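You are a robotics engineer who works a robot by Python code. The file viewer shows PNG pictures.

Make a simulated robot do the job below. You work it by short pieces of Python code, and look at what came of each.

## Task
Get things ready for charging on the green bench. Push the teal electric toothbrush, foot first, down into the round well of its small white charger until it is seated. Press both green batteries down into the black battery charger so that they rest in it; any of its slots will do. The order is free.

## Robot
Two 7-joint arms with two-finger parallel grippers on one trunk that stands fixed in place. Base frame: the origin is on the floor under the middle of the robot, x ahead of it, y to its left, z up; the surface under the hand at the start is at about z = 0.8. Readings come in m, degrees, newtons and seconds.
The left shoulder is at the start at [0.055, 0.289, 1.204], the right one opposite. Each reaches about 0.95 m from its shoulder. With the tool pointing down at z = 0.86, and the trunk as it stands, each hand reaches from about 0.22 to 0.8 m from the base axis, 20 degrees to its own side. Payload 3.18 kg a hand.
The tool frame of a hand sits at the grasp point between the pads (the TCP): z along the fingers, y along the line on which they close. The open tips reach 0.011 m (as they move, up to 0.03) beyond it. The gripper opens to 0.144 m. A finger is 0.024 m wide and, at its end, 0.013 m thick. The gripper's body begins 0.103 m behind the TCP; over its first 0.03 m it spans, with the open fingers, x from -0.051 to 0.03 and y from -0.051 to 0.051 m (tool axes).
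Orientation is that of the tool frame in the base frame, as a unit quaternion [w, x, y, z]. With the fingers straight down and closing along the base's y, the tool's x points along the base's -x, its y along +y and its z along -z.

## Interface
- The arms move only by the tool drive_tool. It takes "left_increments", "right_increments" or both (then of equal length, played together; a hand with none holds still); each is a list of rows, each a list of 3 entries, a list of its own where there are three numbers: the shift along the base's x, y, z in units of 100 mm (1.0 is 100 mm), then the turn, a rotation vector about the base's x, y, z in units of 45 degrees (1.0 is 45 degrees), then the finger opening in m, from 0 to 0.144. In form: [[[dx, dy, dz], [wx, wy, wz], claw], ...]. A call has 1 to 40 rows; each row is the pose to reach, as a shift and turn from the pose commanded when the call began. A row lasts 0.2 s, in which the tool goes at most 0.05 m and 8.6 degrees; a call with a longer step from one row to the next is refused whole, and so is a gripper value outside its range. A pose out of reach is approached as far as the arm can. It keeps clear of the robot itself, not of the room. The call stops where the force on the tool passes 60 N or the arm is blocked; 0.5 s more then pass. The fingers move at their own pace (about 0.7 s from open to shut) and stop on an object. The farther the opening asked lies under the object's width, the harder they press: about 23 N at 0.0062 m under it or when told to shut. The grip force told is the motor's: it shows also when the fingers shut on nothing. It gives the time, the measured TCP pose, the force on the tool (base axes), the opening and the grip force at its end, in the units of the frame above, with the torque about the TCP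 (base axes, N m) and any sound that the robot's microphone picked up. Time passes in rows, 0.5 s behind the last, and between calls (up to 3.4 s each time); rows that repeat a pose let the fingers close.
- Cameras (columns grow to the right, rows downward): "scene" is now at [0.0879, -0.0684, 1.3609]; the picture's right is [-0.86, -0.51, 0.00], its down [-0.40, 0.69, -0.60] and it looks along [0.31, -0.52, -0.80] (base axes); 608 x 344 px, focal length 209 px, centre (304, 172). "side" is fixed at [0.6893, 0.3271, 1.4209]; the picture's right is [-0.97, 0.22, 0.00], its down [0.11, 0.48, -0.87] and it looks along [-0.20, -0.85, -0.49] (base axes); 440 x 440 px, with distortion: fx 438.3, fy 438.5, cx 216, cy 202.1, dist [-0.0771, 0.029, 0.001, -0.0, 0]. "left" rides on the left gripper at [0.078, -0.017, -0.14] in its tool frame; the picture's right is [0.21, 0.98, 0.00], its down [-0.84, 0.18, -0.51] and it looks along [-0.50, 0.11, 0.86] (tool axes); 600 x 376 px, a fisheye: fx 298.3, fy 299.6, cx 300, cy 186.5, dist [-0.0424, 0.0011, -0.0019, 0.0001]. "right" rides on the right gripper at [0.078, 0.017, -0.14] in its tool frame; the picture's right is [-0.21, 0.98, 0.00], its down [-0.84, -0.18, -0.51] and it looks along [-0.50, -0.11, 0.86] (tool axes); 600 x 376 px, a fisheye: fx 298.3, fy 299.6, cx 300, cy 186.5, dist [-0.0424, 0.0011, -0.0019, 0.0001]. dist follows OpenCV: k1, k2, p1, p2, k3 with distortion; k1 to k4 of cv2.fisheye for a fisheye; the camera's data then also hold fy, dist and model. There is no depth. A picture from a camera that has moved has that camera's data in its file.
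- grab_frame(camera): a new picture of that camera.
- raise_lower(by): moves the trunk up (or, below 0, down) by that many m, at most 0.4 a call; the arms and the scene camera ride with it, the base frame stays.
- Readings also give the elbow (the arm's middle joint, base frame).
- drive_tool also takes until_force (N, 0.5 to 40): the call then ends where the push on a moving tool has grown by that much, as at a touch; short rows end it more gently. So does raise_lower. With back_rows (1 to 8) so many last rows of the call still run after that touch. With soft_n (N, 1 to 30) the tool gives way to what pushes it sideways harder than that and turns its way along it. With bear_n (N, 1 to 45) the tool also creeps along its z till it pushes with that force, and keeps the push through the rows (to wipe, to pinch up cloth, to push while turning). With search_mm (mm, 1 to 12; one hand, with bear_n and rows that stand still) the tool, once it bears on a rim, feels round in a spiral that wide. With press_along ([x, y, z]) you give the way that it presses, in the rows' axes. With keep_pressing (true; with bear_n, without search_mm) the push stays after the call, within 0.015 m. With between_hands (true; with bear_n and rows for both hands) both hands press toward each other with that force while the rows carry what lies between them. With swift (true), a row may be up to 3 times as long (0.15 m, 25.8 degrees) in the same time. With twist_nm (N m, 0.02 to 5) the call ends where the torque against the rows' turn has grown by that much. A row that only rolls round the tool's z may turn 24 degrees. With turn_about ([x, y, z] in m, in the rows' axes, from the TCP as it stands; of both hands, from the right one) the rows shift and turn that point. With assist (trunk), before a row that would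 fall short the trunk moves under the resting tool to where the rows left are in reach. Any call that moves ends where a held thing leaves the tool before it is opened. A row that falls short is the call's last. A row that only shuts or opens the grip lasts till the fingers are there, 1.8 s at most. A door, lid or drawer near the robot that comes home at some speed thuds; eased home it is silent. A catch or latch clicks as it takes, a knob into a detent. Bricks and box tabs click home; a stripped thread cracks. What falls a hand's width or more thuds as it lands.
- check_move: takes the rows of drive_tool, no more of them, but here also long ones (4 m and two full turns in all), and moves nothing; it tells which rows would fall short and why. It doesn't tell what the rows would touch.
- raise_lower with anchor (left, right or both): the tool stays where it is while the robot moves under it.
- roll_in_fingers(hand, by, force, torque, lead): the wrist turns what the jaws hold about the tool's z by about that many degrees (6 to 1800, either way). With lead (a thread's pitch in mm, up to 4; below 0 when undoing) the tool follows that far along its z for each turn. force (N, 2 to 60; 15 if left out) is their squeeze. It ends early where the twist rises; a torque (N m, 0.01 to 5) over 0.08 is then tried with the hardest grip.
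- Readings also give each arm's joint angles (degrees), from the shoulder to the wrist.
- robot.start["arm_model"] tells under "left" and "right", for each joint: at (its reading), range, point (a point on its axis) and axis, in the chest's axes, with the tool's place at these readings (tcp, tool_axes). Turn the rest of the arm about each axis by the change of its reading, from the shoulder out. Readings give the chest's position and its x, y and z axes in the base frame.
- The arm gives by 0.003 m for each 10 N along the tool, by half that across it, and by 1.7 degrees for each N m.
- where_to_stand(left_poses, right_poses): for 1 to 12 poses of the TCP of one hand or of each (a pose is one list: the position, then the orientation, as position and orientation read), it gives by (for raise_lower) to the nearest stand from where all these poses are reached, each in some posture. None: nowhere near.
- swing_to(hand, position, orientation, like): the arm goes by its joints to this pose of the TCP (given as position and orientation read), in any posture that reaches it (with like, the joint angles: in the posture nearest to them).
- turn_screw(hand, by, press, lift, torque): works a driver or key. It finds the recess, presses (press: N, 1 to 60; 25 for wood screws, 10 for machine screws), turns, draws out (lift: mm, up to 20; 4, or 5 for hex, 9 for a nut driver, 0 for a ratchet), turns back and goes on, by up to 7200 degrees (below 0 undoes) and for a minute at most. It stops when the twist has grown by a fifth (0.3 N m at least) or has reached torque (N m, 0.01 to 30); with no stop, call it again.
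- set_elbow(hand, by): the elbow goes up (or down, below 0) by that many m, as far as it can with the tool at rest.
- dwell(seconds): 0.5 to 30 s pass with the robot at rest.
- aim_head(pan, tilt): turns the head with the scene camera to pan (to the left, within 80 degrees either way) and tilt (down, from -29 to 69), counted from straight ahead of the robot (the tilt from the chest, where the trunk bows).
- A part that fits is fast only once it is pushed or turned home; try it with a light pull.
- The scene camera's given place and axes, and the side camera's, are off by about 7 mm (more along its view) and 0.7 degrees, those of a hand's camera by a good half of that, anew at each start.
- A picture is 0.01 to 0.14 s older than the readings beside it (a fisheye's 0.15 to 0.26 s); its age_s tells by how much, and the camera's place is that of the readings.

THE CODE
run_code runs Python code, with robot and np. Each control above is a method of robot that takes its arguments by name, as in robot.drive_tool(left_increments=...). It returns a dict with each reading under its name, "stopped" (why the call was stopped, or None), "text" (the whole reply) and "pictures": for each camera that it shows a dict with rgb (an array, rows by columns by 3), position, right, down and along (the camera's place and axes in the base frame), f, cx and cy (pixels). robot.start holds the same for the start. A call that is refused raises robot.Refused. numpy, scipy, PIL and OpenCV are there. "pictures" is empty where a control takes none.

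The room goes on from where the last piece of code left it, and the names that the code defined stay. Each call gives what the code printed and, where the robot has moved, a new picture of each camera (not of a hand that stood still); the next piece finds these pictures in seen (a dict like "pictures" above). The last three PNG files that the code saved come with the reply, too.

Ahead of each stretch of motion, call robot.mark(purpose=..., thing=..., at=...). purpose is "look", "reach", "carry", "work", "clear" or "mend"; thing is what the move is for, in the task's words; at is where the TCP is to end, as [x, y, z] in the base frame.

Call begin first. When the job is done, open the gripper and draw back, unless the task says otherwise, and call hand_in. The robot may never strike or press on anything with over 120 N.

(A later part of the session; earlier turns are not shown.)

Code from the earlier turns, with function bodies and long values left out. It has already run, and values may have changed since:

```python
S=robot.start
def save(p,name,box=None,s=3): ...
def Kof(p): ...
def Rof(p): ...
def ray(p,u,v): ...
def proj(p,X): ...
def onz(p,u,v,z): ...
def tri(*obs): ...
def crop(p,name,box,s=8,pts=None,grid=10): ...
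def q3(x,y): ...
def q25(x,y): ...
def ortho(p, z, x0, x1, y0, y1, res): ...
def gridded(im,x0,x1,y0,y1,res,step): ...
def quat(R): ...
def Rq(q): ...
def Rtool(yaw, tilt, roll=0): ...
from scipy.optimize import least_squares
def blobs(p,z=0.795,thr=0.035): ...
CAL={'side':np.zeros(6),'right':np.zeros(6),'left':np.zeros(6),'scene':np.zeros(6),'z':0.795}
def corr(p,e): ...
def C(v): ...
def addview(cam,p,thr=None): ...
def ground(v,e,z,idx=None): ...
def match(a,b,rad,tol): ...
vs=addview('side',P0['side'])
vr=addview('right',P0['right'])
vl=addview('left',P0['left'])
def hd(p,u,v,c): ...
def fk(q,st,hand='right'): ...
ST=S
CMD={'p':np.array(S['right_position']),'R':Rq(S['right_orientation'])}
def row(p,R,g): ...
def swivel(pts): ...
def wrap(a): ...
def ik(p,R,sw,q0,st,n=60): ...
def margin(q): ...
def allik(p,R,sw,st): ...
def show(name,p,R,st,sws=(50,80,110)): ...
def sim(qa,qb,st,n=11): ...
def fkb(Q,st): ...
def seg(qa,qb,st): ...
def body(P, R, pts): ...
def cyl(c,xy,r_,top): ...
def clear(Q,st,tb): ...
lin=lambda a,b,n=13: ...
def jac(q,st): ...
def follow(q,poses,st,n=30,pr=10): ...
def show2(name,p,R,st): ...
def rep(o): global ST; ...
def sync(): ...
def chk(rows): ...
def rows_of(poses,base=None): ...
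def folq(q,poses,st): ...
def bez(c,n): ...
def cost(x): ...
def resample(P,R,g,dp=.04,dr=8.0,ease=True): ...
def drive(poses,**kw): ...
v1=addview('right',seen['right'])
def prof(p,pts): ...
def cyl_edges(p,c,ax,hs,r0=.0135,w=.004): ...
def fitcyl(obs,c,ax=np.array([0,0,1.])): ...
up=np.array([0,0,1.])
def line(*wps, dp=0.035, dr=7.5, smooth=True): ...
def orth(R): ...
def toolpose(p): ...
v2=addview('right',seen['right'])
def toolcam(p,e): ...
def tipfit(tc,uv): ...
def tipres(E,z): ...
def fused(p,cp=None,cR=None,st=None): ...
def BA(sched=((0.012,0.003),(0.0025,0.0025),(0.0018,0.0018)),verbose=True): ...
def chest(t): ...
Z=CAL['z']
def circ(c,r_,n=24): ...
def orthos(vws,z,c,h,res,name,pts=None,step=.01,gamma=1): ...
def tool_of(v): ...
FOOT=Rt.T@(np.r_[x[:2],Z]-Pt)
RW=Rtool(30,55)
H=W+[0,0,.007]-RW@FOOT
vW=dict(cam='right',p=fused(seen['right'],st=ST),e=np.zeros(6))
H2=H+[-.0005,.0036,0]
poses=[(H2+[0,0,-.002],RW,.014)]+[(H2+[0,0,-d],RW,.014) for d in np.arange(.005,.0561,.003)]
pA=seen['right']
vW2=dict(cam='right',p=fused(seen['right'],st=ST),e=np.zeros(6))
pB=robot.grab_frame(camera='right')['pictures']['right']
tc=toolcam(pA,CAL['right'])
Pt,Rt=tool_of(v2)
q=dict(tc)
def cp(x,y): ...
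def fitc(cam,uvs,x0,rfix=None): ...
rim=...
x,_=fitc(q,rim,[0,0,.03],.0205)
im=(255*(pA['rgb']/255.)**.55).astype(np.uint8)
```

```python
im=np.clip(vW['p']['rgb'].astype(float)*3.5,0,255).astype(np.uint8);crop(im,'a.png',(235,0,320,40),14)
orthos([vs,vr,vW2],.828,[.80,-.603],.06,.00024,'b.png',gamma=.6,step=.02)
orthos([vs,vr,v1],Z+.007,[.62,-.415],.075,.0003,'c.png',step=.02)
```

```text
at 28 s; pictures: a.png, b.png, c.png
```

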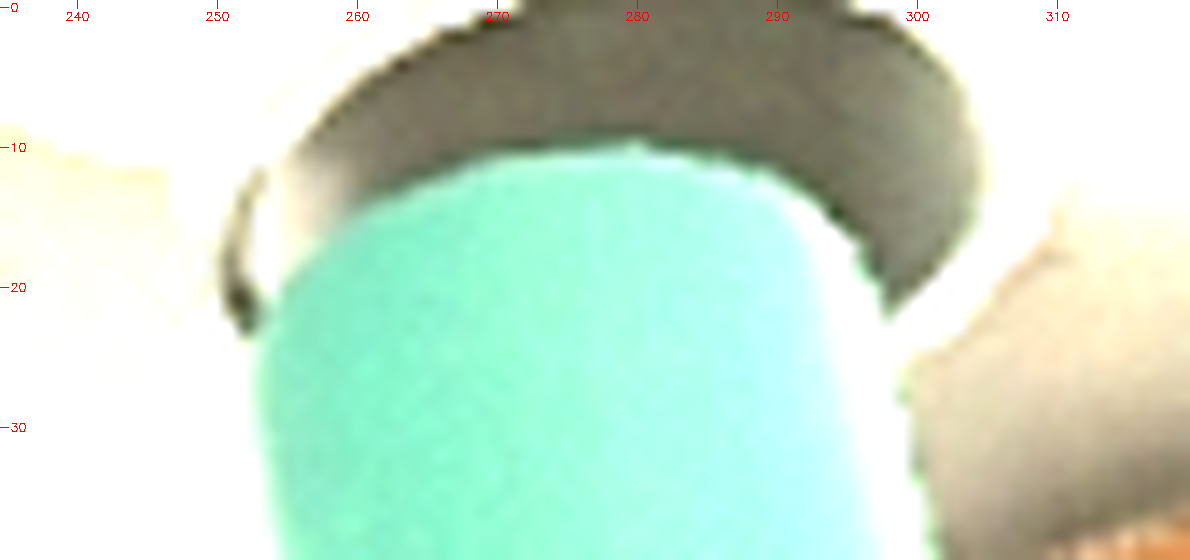

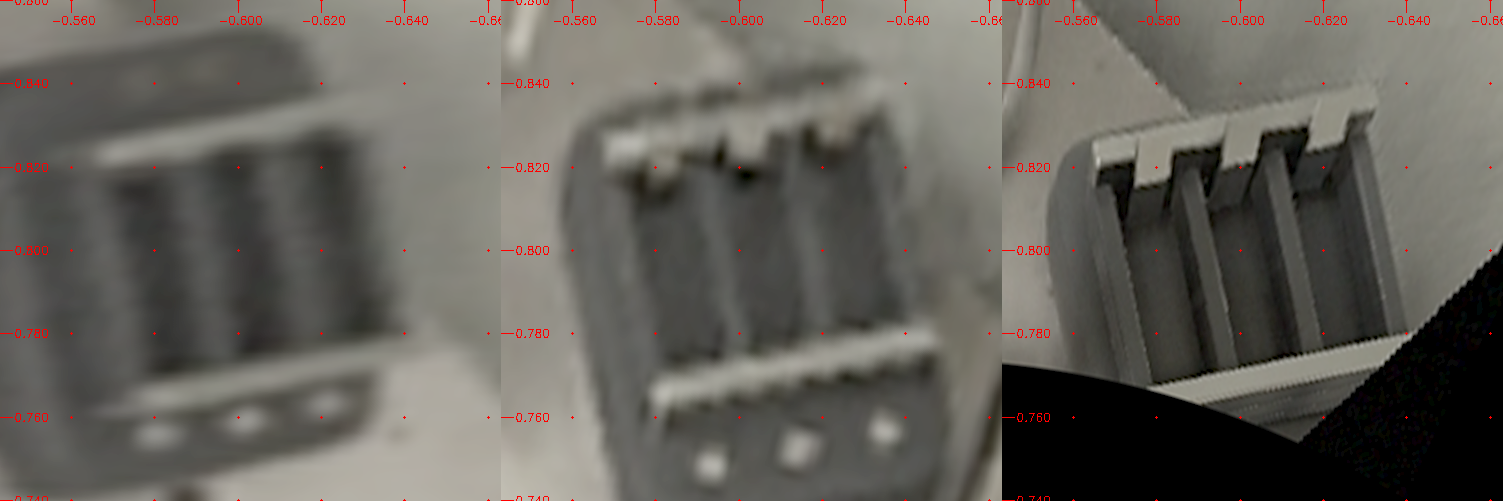

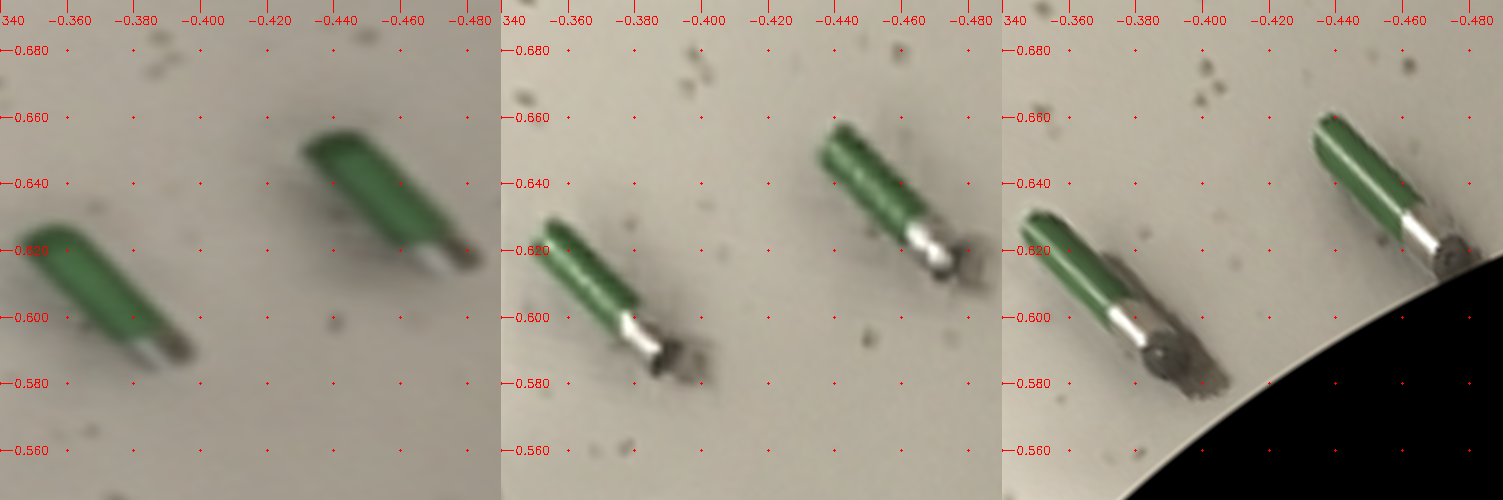

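```python
p_=CMD['p'].copy();R_=CMD['R']
robot.mark(purpose='work',thing='teal electric toothbrush',at=(p_+[0,0,.003]).tolist())
o=drive([(p_+[0,0,d],R_,.014) for d in (.0015,.003,.0045,.0045,.0045)])
pC=robot.grab_frame(camera='right')['pictures']['right']
crop(np.hstack([pA['rgb'][0:100,220:340],pC['rgb'][0:100,220:340]]),'a.png',(0,0,240,100),6)
```

```text
stopped: None t 29.2
   right_position [0.8026, -0.4802, 0.9259]
   right_orientation [0.454, -0.226, 0.854, 0.119]
   right_ft_force [0.9, 1.0, 14.5]
   right_mean force [0.44, -0.01, 14.77]
   right_torque [0.13, -0.07, 0.0]
   right_gripper_width 0.0281
   right_grasp_force 23.1
   right_joint angles [103.2, 70.5, -51.9, 86.6, -98.4, 64.9, 142.5]
   right_elbow [0.3036, -0.6243, 0.9605]
   right joints allow a turn about the tool's z of [30.0, -310.0]
  err mm [ 0.4  0.1 -4.4] deg [-0.18  0.27 -0.08]
at 29 s; pictures: scene, side, a.png
```

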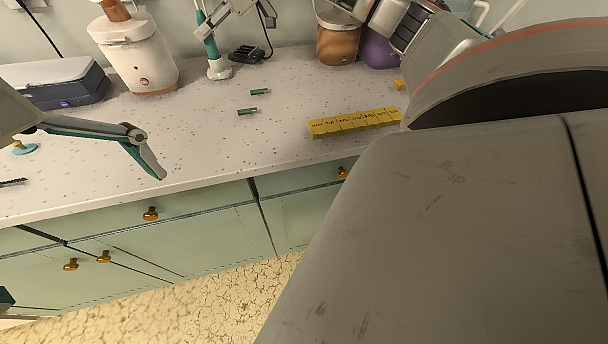

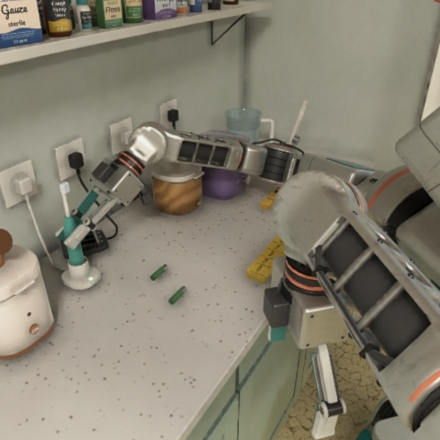

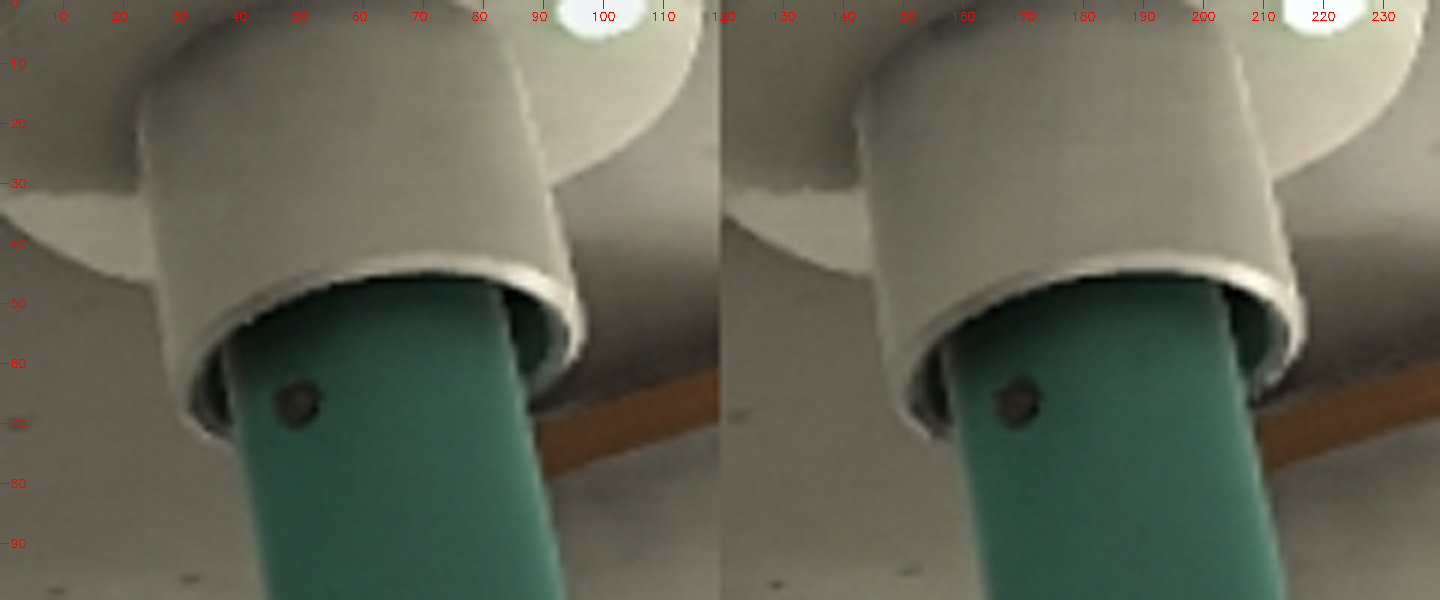

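```python
CMD['p']=np.array([.8025,-.4803,.9259-.0067]);CMD['R']=RW;p_=CMD['p'].copy()
o=drive([(p_+[0,0,d],RW,.014) for d in (.005,.009,.012,.012,.012,.012)])
pC=robot.grab_frame(camera='right')['pictures']['right']
crop(np.hstack([pA['rgb'][0:100,220:340],pC['rgb'][0:100,220:340]]),'a.png',(0,0,240,100),6)
```

```text
stopped: None t 31.3
   right_position [0.8025, -0.4806, 0.9285]
   right_orientation [0.447, -0.227, 0.857, 0.12]
   right_ft_force [0.1, -0.1, -1.3]
   right_mean force [0.03, 0.19, -1.13]
   right_torque [-0.03, -0.04, -0.02]
   right_gripper_width 0.0281
   right_grasp_force 23.1
   right_joint angles [104.3, 70.0, -52.2, 86.2, -99.5, 66.7, 142.5]
   right_elbow [0.3092, -0.6191, 0.9641]
   right joints allow a turn about the tool's z of [30.0, -310.0]
  err mm [ 0.  -0.3 -2.7] deg [ 0.2  -0.04 -0.25]
at 31 s; pictures: scene, side, a.png
```

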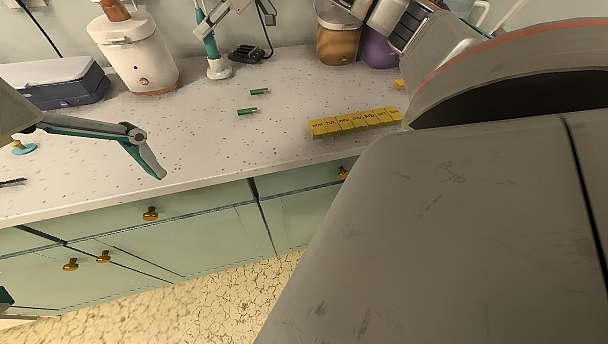

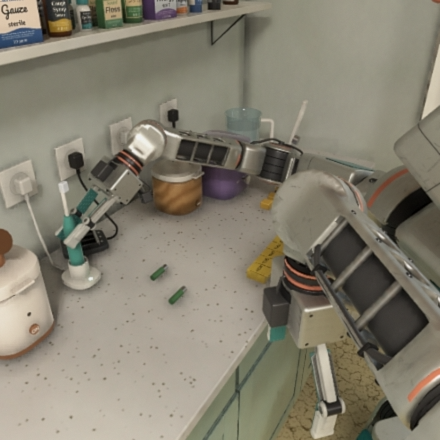

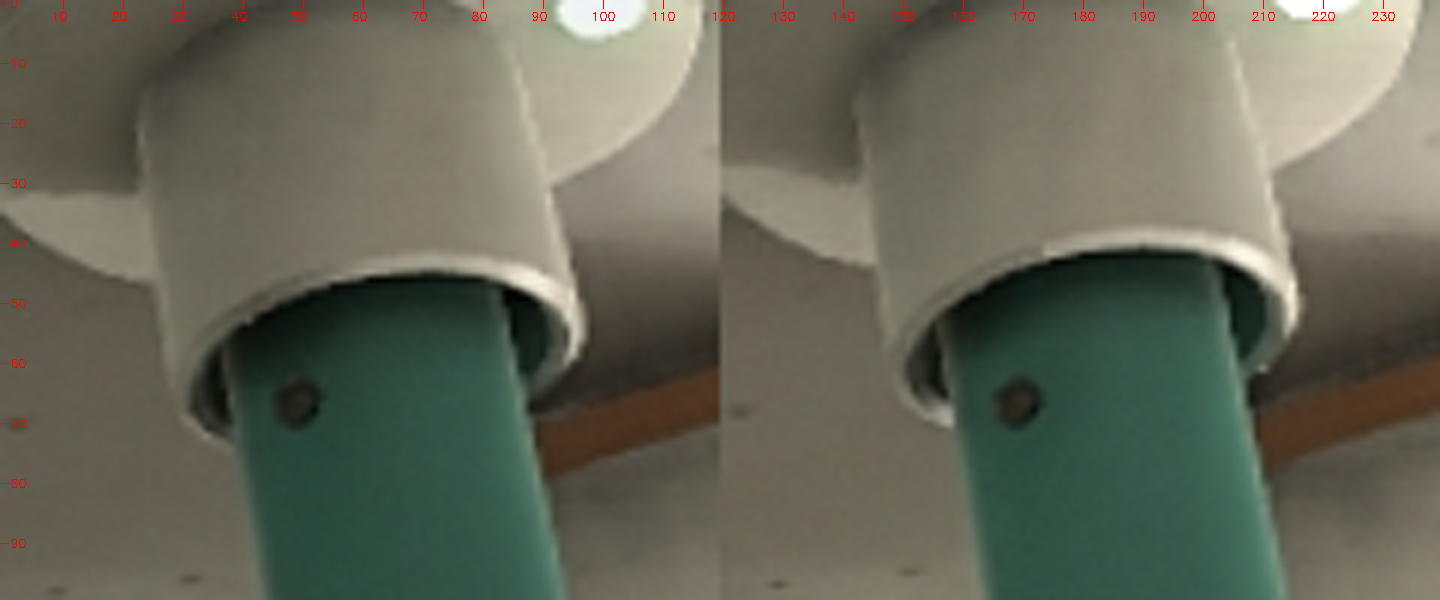

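```python
CMD['p']=np.array([.8025,-.4803,.929]);p_=CMD['p']+[-.0006,.0011,0]
robot.mark(purpose='work',thing='teal electric toothbrush',at=[.802,-.479,.926])
o=drive([(p_+[0,0,-d],RW,.014) for d in (.002,.006,.010,.014,.018,.018)])
pC=robot.grab_frame(camera='right')['pictures']['right']
crop(np.hstack([pA['rgb'][0:180,220:340],pC['rgb'][0:180,220:340]]),'a.png',(0,0,240,180),5)
```

```text
stopped: None t 32.5
   right_position [0.8019, -0.4806, 0.925]
   right_orientation [0.456, -0.226, 0.852, 0.117]
   right_ft_force [-0.7, -1.7, 25.1]
   right_torque [0.04, -0.07, -0.02]
   right_gripper_width 0.0273
   right_grasp_force 22.6
   right_joint angles [102.3, 70.6, -51.6, 86.8, -98.4, 64.1, 142.7]
   right_elbow [0.3035, -0.6244, 0.9608]
   right joints allow a turn about the tool's z of [30.0, -310.0]
  err mm [ 0.  -1.4 14. ] deg [ 0.26 -1.24 -0.49]
at 33 s; pictures: scene, side, a.png
```

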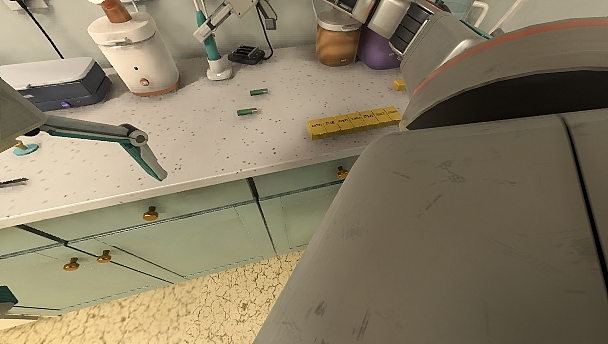

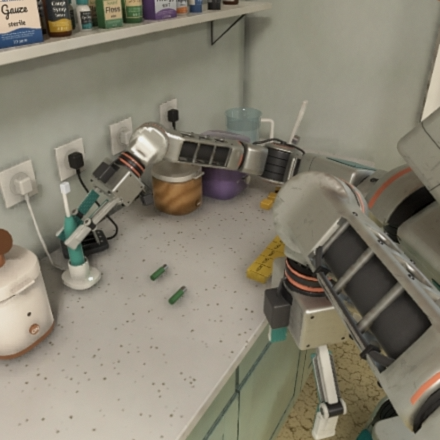

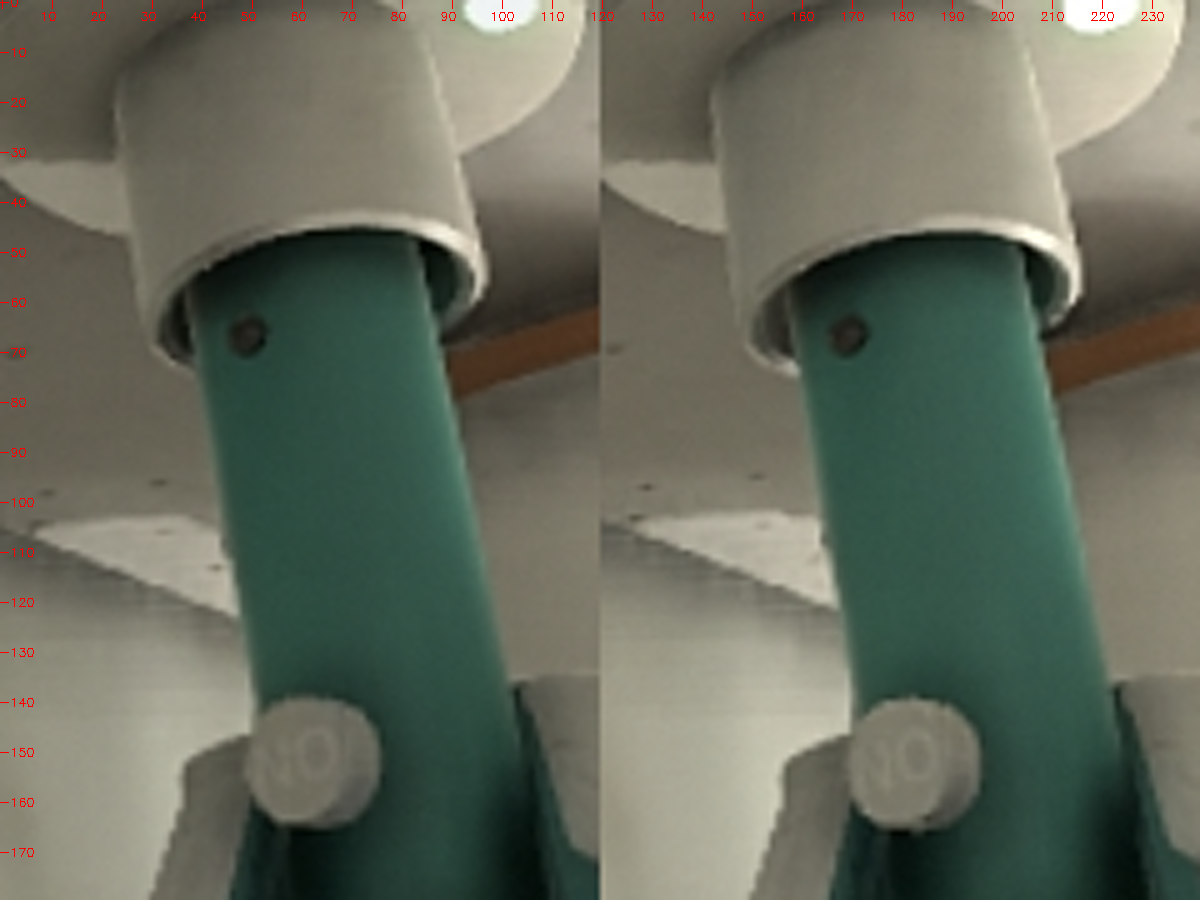

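```python
CMD['p']=p_+[0,0,-.018];CMD['R']=RW
cw2=C(vW2);cw=C(vW)
def b9(x,y): return (15+(x+.5)/9-.5,(y+.5)/9-.5)
def c10(x,y): return (50+(x+.5)/10-.5,(y+.5)/10-.5)
print('far rail L',tri((cw2,*b9(1141,490)),(C(vs),72.4,247),(C(vr),324.8,268.2)))
print('tab1',tri((cw2,*b9(953,464)),(C(vr),318,267.3)))
zr=.829
A=onz(cw2,*b9(1130,468),zr);Bq=onz(cw2,*b9(378,714),zr);A2=onz(cw2,*b9(1152,510),zr)
vv=(A-Bq)/np.linalg.norm(A-Bq);uu=np.cross(vv,up);print(A,Bq,np.linalg.norm(A-Bq),np.degrees(np.arctan2(uu[1],uu[0])))
def onpl(p,uv,X,n): o_,d=ray(p,*uv);return o_+d*((X-o_)@n)/(d@n)
loc=lambda X:np.round(np.array([(X-A)@uu,(X-A)@vv,X[2]-zr])*1000,1)
print('rail far edge',loc(A2))
for nm,xy in [('div0',(1128,431)),('div0b',(1078,443)),('div1',(858,502)),('div1b',(822,516)),('div2',(618,588)),('div2b',(585,601))]: print(nm,loc(onpl(cw2,b9(*xy),A,uu)))
for nm,xy in [('near rail in',(860,12)),('near rail in',(65,372)),('near rail out',(660,0)),('near rail out',(110,262))]: print(nm,loc(onz(cw2,*b9(*xy),zr)))
for vo in (-.009,-.0095,-.0085):
    print(vo,[loc(onpl(cw2,b9(*xy),A+vo*vv,vv)) for xy in [(1012,540),(1007,450),(1012,362)]])
print('tabs',[loc(onpl(cw2,b9(*xy),A-.004*uu,uu)) for xy in [(1007,450),(900,482),(752,528),(655,562),(524,610),(433,647)]])
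# batteries: silhouette fit
def bat_pts(c,yaw,r_,L):
    a=np.array([np.cos(np.radians(yaw)),np.sin(np.radians(yaw)),0]);b=np.cross(up,a);t=np.linspace(0,2*np.pi,24,endpoint=False)
    ring=r_*(np.cos(t)[:,None]*b+np.sin(t)[:,None]*up);return np.r_[c+a*L/2+ring,c-a*L/2+ring]
B1=np.array([.6350,-.4572,Z+.007]);B2=np.array([.6065,-.3712,Z+.007])
pts=np.r_[bat_pts(B1,42,.007,.049),bat_pts(B2,43,.007,.049)]
crop(C(v1),'a.png',(95,0,205,55),12,pts=proj(C(v1),pts));crop(C(v2),'b.png',(60,0,140,90),10,pts=proj(C(v2),pts));crop(C(vr),'c.png',(340,135,430,195),12,pts=proj(C(vr),pts))
```

```text
far rail L (array([ 0.8227, -0.5664,  0.8294]), [1.7, 0.7, 1.1])
tab1 (array([ 0.8281, -0.582 ,  0.8192]), [0.8, 0.8])
[ 0.8184 -0.5657  0.829 ] [ 0.8321 -0.6318  0.829 ] 0.06751335217137772 11.660076648806841
rail far edge [ 6.1 -0.   0. ]
div0 [ 0.  -0.4 -3.4]
div0b [-0.  -4.3 -3.5]
div1 [  0.  -22.4  -3.8]
div1b [ -0.  -25.4  -3.5]
div2 [  0.  -43.8  -3.2]
div2b [ -0.  -47.   -3.1]
near rail in [-53.5  -2.2   0. ]
near rail in [-53.2 -63.9   0. ]
near rail out [-60.2 -12.6   0. ]
near rail out [-60.4 -54.7   0. ]
-0.009 [array([-0.1, -9. ,  3.7]), array([-2.7, -9. , -2.6]), array([ -3.5,  -9. , -10. ])]
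-0.0095 [array([ 1.2, -9.5,  2.8]), array([-1.4, -9.5, -3.5]), array([ -2.2,  -9.5, -11. ])]
-0.0085 [array([-1.4, -8.5,  4.5]), array([-4. , -8.5, -1.7]), array([-4.7, -8.5, -9. ])]
tabs [array([-4. , -8.5, -1.6]), array([ -4. , -17.1,  -1.5]), array([ -4. , -29.6,  -1.6]), array([ -4. , -38.2,  -1.5]), array([ -4. , -50.5,  -1.5]), array([ -4. , -59.5,  -1.3])]
at 33 s; pictures: a.png, b.png, c.png
```

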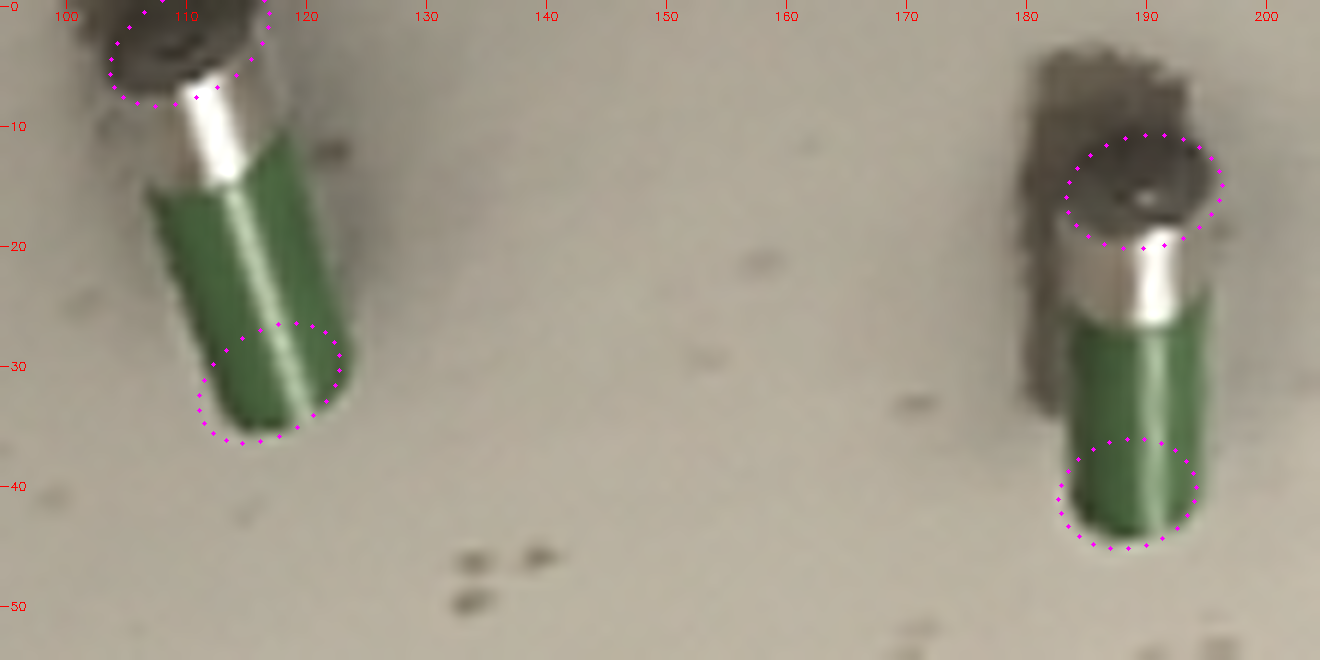

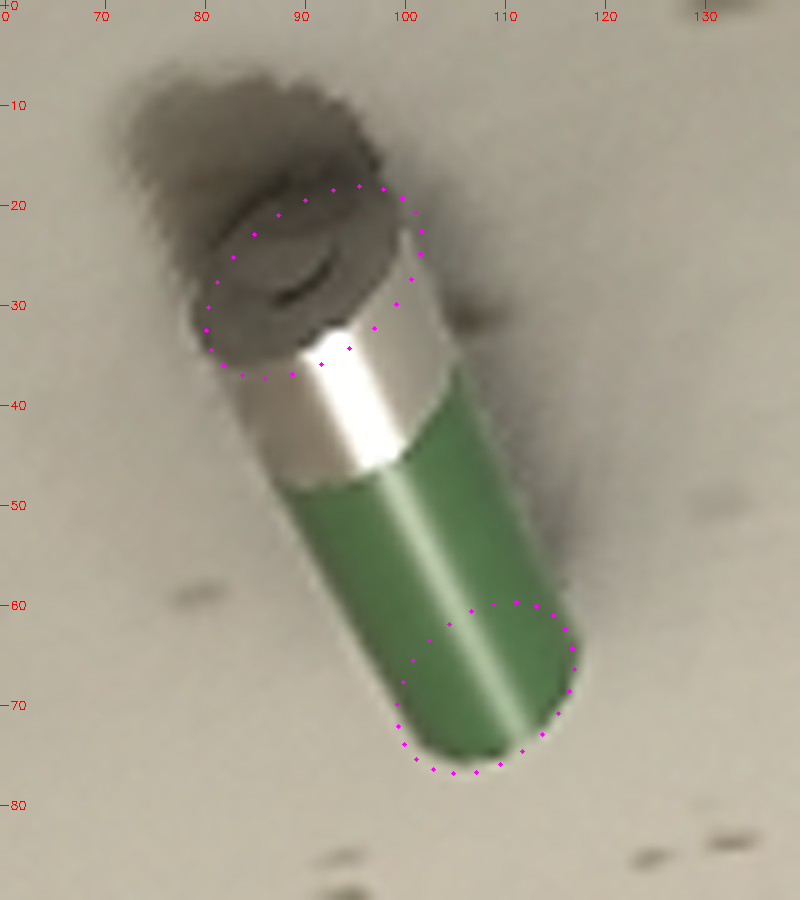

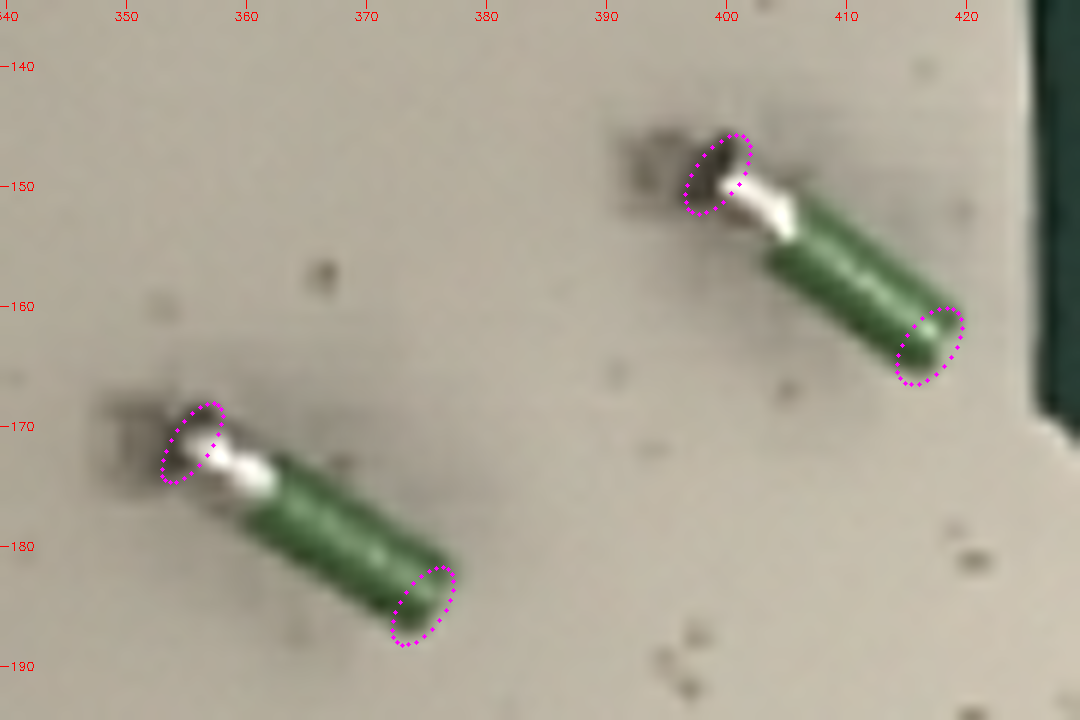

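```python
s,r,l=C(vs),C(vr),C(vl)
crop(s,'a.png',(55,135,130,250),9);crop(r,'b.png',(230,225,310,340),9)
def curve(p1,uv1,p2,uv2):
    uv2=np.array(uv2,float);t=np.linspace(0,len(uv2)-1,200);U=np.c_[np.interp(t,range(len(uv2)),uv2[:,0]),np.interp(t,range(len(uv2)),uv2[:,1])]
    out=[]
    for u in uv1:
        c_=[tri((p1,*u),(p2,*w)) for w in U];X,e=min(c_,key=lambda a:a[1][0]);out.append(X);print(X,e,'from wall %.3f'%((1.487-X[0]+X[1])/2**.5))
    return np.array(out)
CAB=curve(s,[q3(*a) for a in [(233,510),(240,545),(265,580),(300,620),(335,660),(352,690)]],r,[q25(*a) for a in [(660,815),(665,780),(675,720),(685,660),(692,600),(705,585)]])
Rl=Rq(S['left_orientation']);Pl=np.array(S['left_position'])
box=[Pl+Rl@np.array([x,y,z]) for x in(-.03,.03) for y in(-.04,.04) for z in(-.103,-.16)]+[Pl+Rl@np.array([-.051,y,z]) for y in(-.015,.015) for z in(-.11,-.15)]
crop(s,'c.png',(260,40,420,210),6,pts=proj(s,box))
```

```text
[ 0.7929 -0.6827  0.9745] [0.2, 0.2] from wall 0.008
[ 0.7919 -0.6808  0.9435] [0.1, 0.1] from wall 0.010
[ 0.776  -0.6723  0.9133] [0.2, 0.2] from wall 0.027
[ 0.752  -0.6604  0.8781] [0.1, 0.1] from wall 0.053
[ 0.7279 -0.6501  0.8414] [0.0, 0.0] from wall 0.077
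[ 0.7169 -0.6362  0.8184] [0.0, 0.0] from wall 0.095
at 33 s; pictures: a.png, b.png, c.png
```

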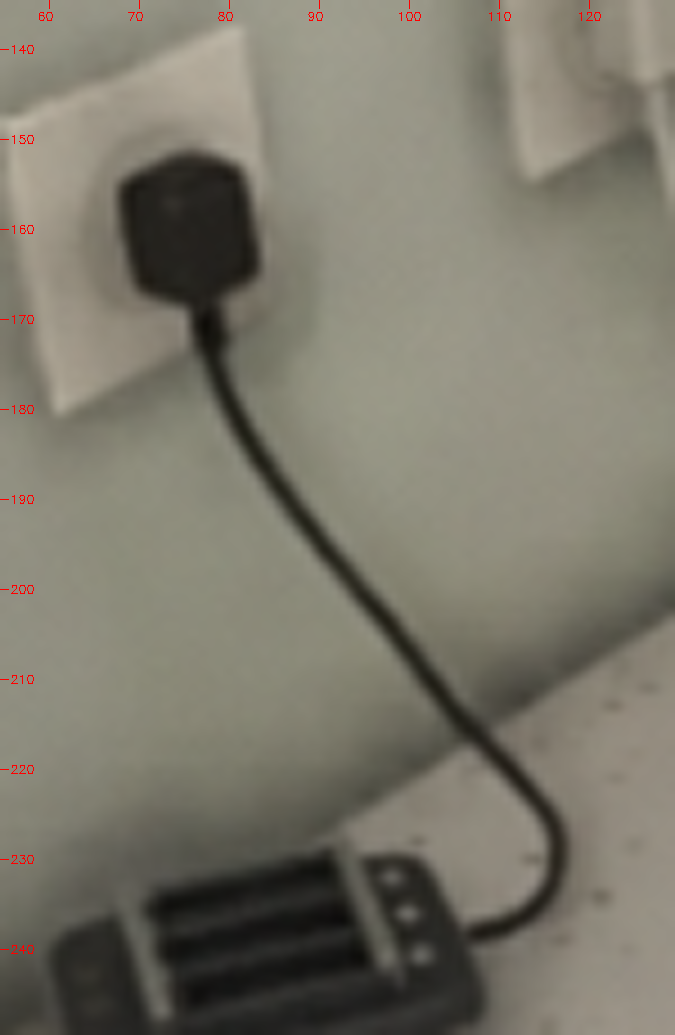

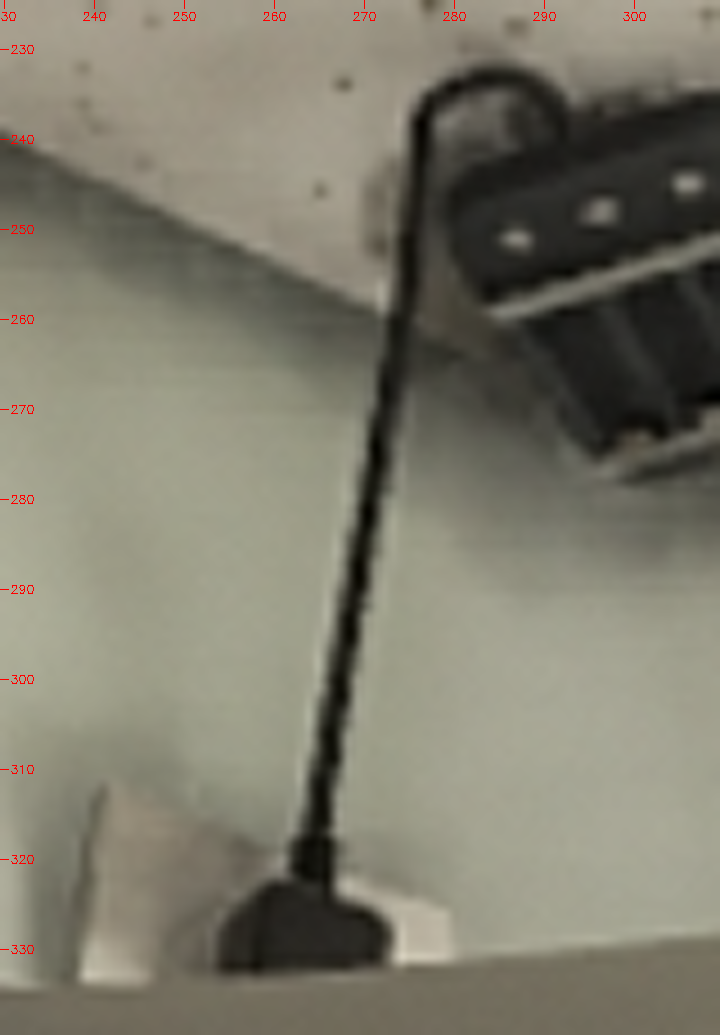

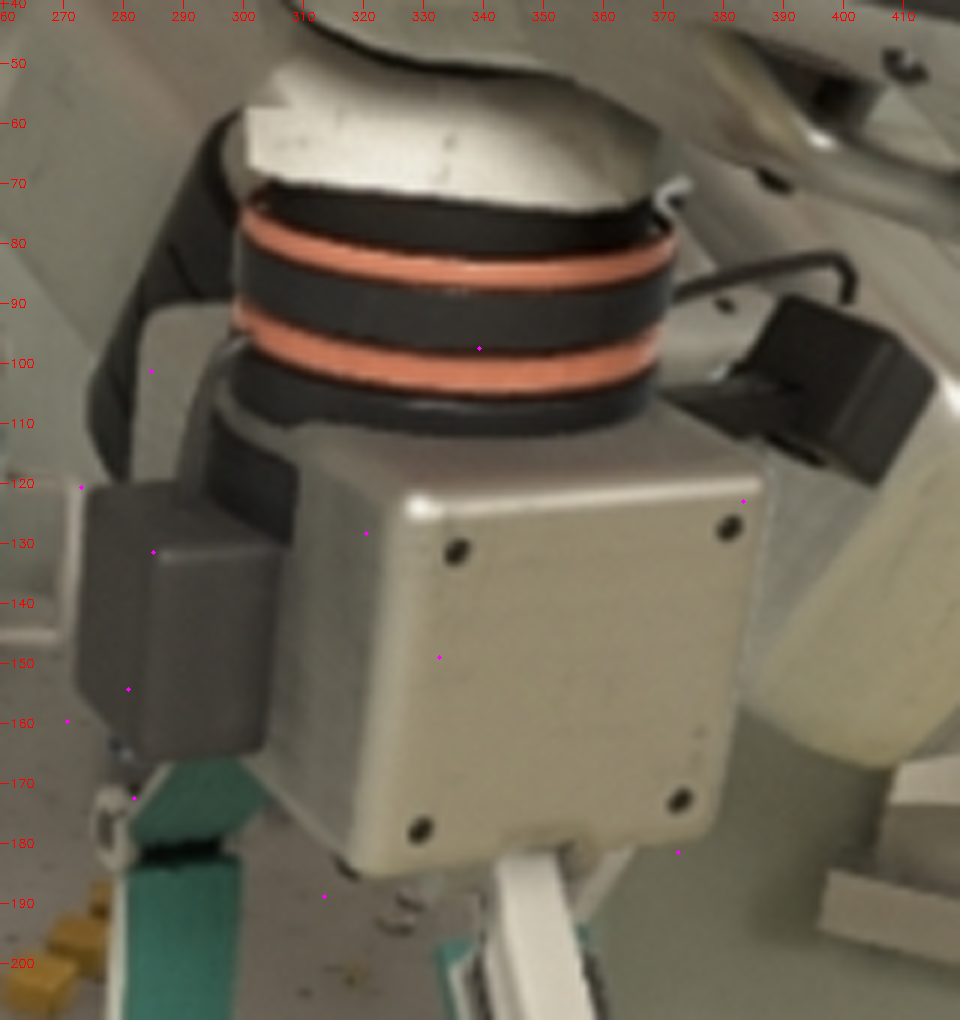

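```python
pr_=p_+[0,0,-.0048]
robot.mark(purpose='clear',thing='teal electric toothbrush',at=[.74,-.515,.94])
o=drive([(p_+[0,0,-.011],RW,.014),(pr_,RW,.014),(pr_,RW,.06)])
TILT=22
def tcp_for(c,R,yaw,d=.004,uc=-.002,Rn=None):
    a=np.array([np.cos(np.radians(yaw)),np.sin(np.radians(yaw)),0])
    return np.array(c)+a*uc-up*d-R@np.array([.012,0,.030])
B1=np.array([.6343,-.4576,Z+.007]);B2=np.array([.6058,-.3722,Z+.007])
R1=Rtool(43.5,TILT);G1=tcp_for(B1,R1,43.5);pre1=G1+[-.006,-.006,.035];print(G1)
bk=-np.array([.866,.5,-.2])
poses=line((pr_+.06*bk,RW,.06),(pr_+.13*bk,RW,.06),(pre1+[.01,-.02,.05],R1,.034),(pre1,R1,.034),dp=.03)
Qf=folq(ST['right_joint angles'],poses,ST);print(Qf[-1],fkb(Qf,ST)[2][:,3,2].min());t=chk(rows_of(poses));print(t)
robot.mark(purpose='reach',thing='green battery',at=pre1.tolist())
if t.startswith('every') and o['right_gripper_width']>.05: o=drive(poses)
```

```text
stopped: None t 34.0
   right_position [0.8036, -0.4794, 0.9244]
   right_orientation [0.447, -0.231, 0.856, 0.119]
   right_ft_force [-0.1, 0.1, 0.8]
   right_torque [-0.03, 0.04, 0.01]
   right_gripper_width 0.0597
   right_grasp_force 0.0
   right_joint angles [103.7, 69.9, -51.9, 86.1, -99.4, 66.5, 141.9]
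   right_elbow [0.3086, -0.6234, 0.9616]
   right joints allow a turn about the tool's z of [30.0, -310.0]
  err mm [ 1.7 -0.2  0.2] deg [-0.09 -0.17  0.12]
[ 0.6328 -0.4591  0.8336]
[ 110.2168   78.374   -57.5813  104.4135 -115.4113  107.9581  128.8418] 0.9636609273533722
every row is in reach
stopped: None t 37.0
   right_position [0.6271, -0.4657, 0.8679]
   right_orientation [0.177, -0.363, 0.912, 0.067]
   right_ft_force [0.1, -0.2, -0.5]
   right_torque [-0.03, -0.01, 0.0]
   right_gripper_width 0.0343
   right_grasp_force 0.0
   right_joint angles [108.0, 78.1, -55.1, 104.8, -116.4, 108.4, 128.9]
   right_elbow [0.2628, -0.6395, 0.9841]
   right joints allow a turn about the tool's z of [40.0, -300.0]
  err mm [ 0.3 -0.6 -0.7] deg [-0.38 -0.12 -0.16]
at 37 s; pictures: scene, right, side
```

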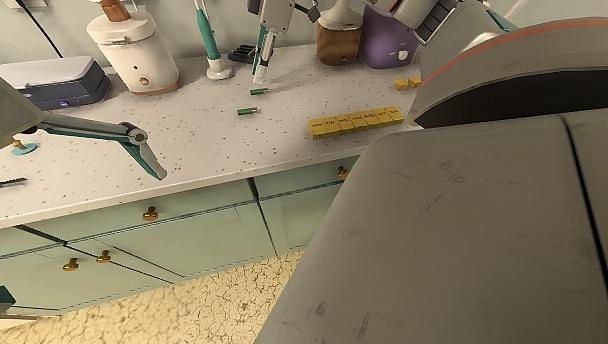

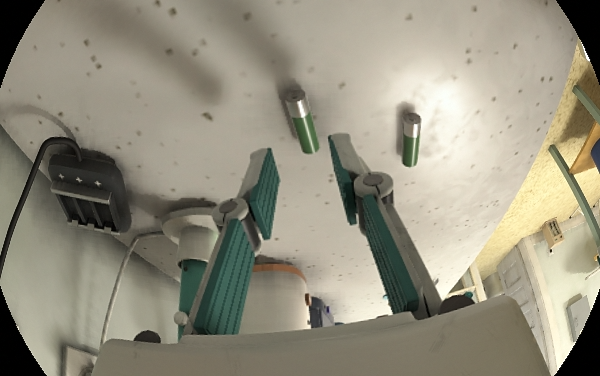

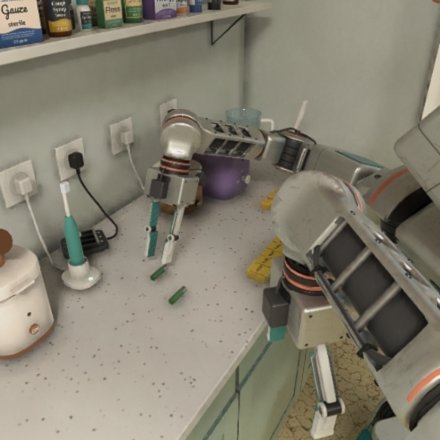

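```python
v4=addview('right',fused(seen['right'],st=ST));BA();Z=CAL['z']
r4=C(v4);B1[2]=B2[2]=Z+.007
pts=np.r_[bat_pts(B1,43.5,.007,.049),bat_pts(B2,43.5,.007,.049)]
crop(r4,'a.png',(270,75,435,180),9,pts=proj(r4,pts))
crop((255*(r4['rgb']/255.)**.7).astype(np.uint8),'b.png',(30,125,240,335),6)
crop(seen['side'],'c.png',(40,170,130,300),8)
print(tool_of(v4)[0],CMD['p'])
```

```text
[(5, 3, 45, 0.46), (5, 4, 34, 0.35), (6, 0, 55, 0.35), (6, 1, 44, 0.35), (6, 2, 35, 0.39), (6, 3, 38, 0.47), (6, 4, 30, 0.35), (6, 5, 28, 0.36)]
side [-1.0131 -1.0079 -0.9132] [0.1503 0.5079 0.5272] sd [1.4 1.1 1.9]
right [-1.5408 -0.9961  0.9132] [-0.4719  0.0062  0.3157] sd [0.4 0.5 0.6]
z 0.7997791970626957 0.0007602095117787344 last view e [-0.8873 -0.6241  1.113 ] [ 0.0863 -0.1857 -0.0024]
[ 0.628  -0.466   0.8667] [ 0.6268 -0.4651  0.8686]
at 37 s; pictures: a.png, b.png, c.png
```

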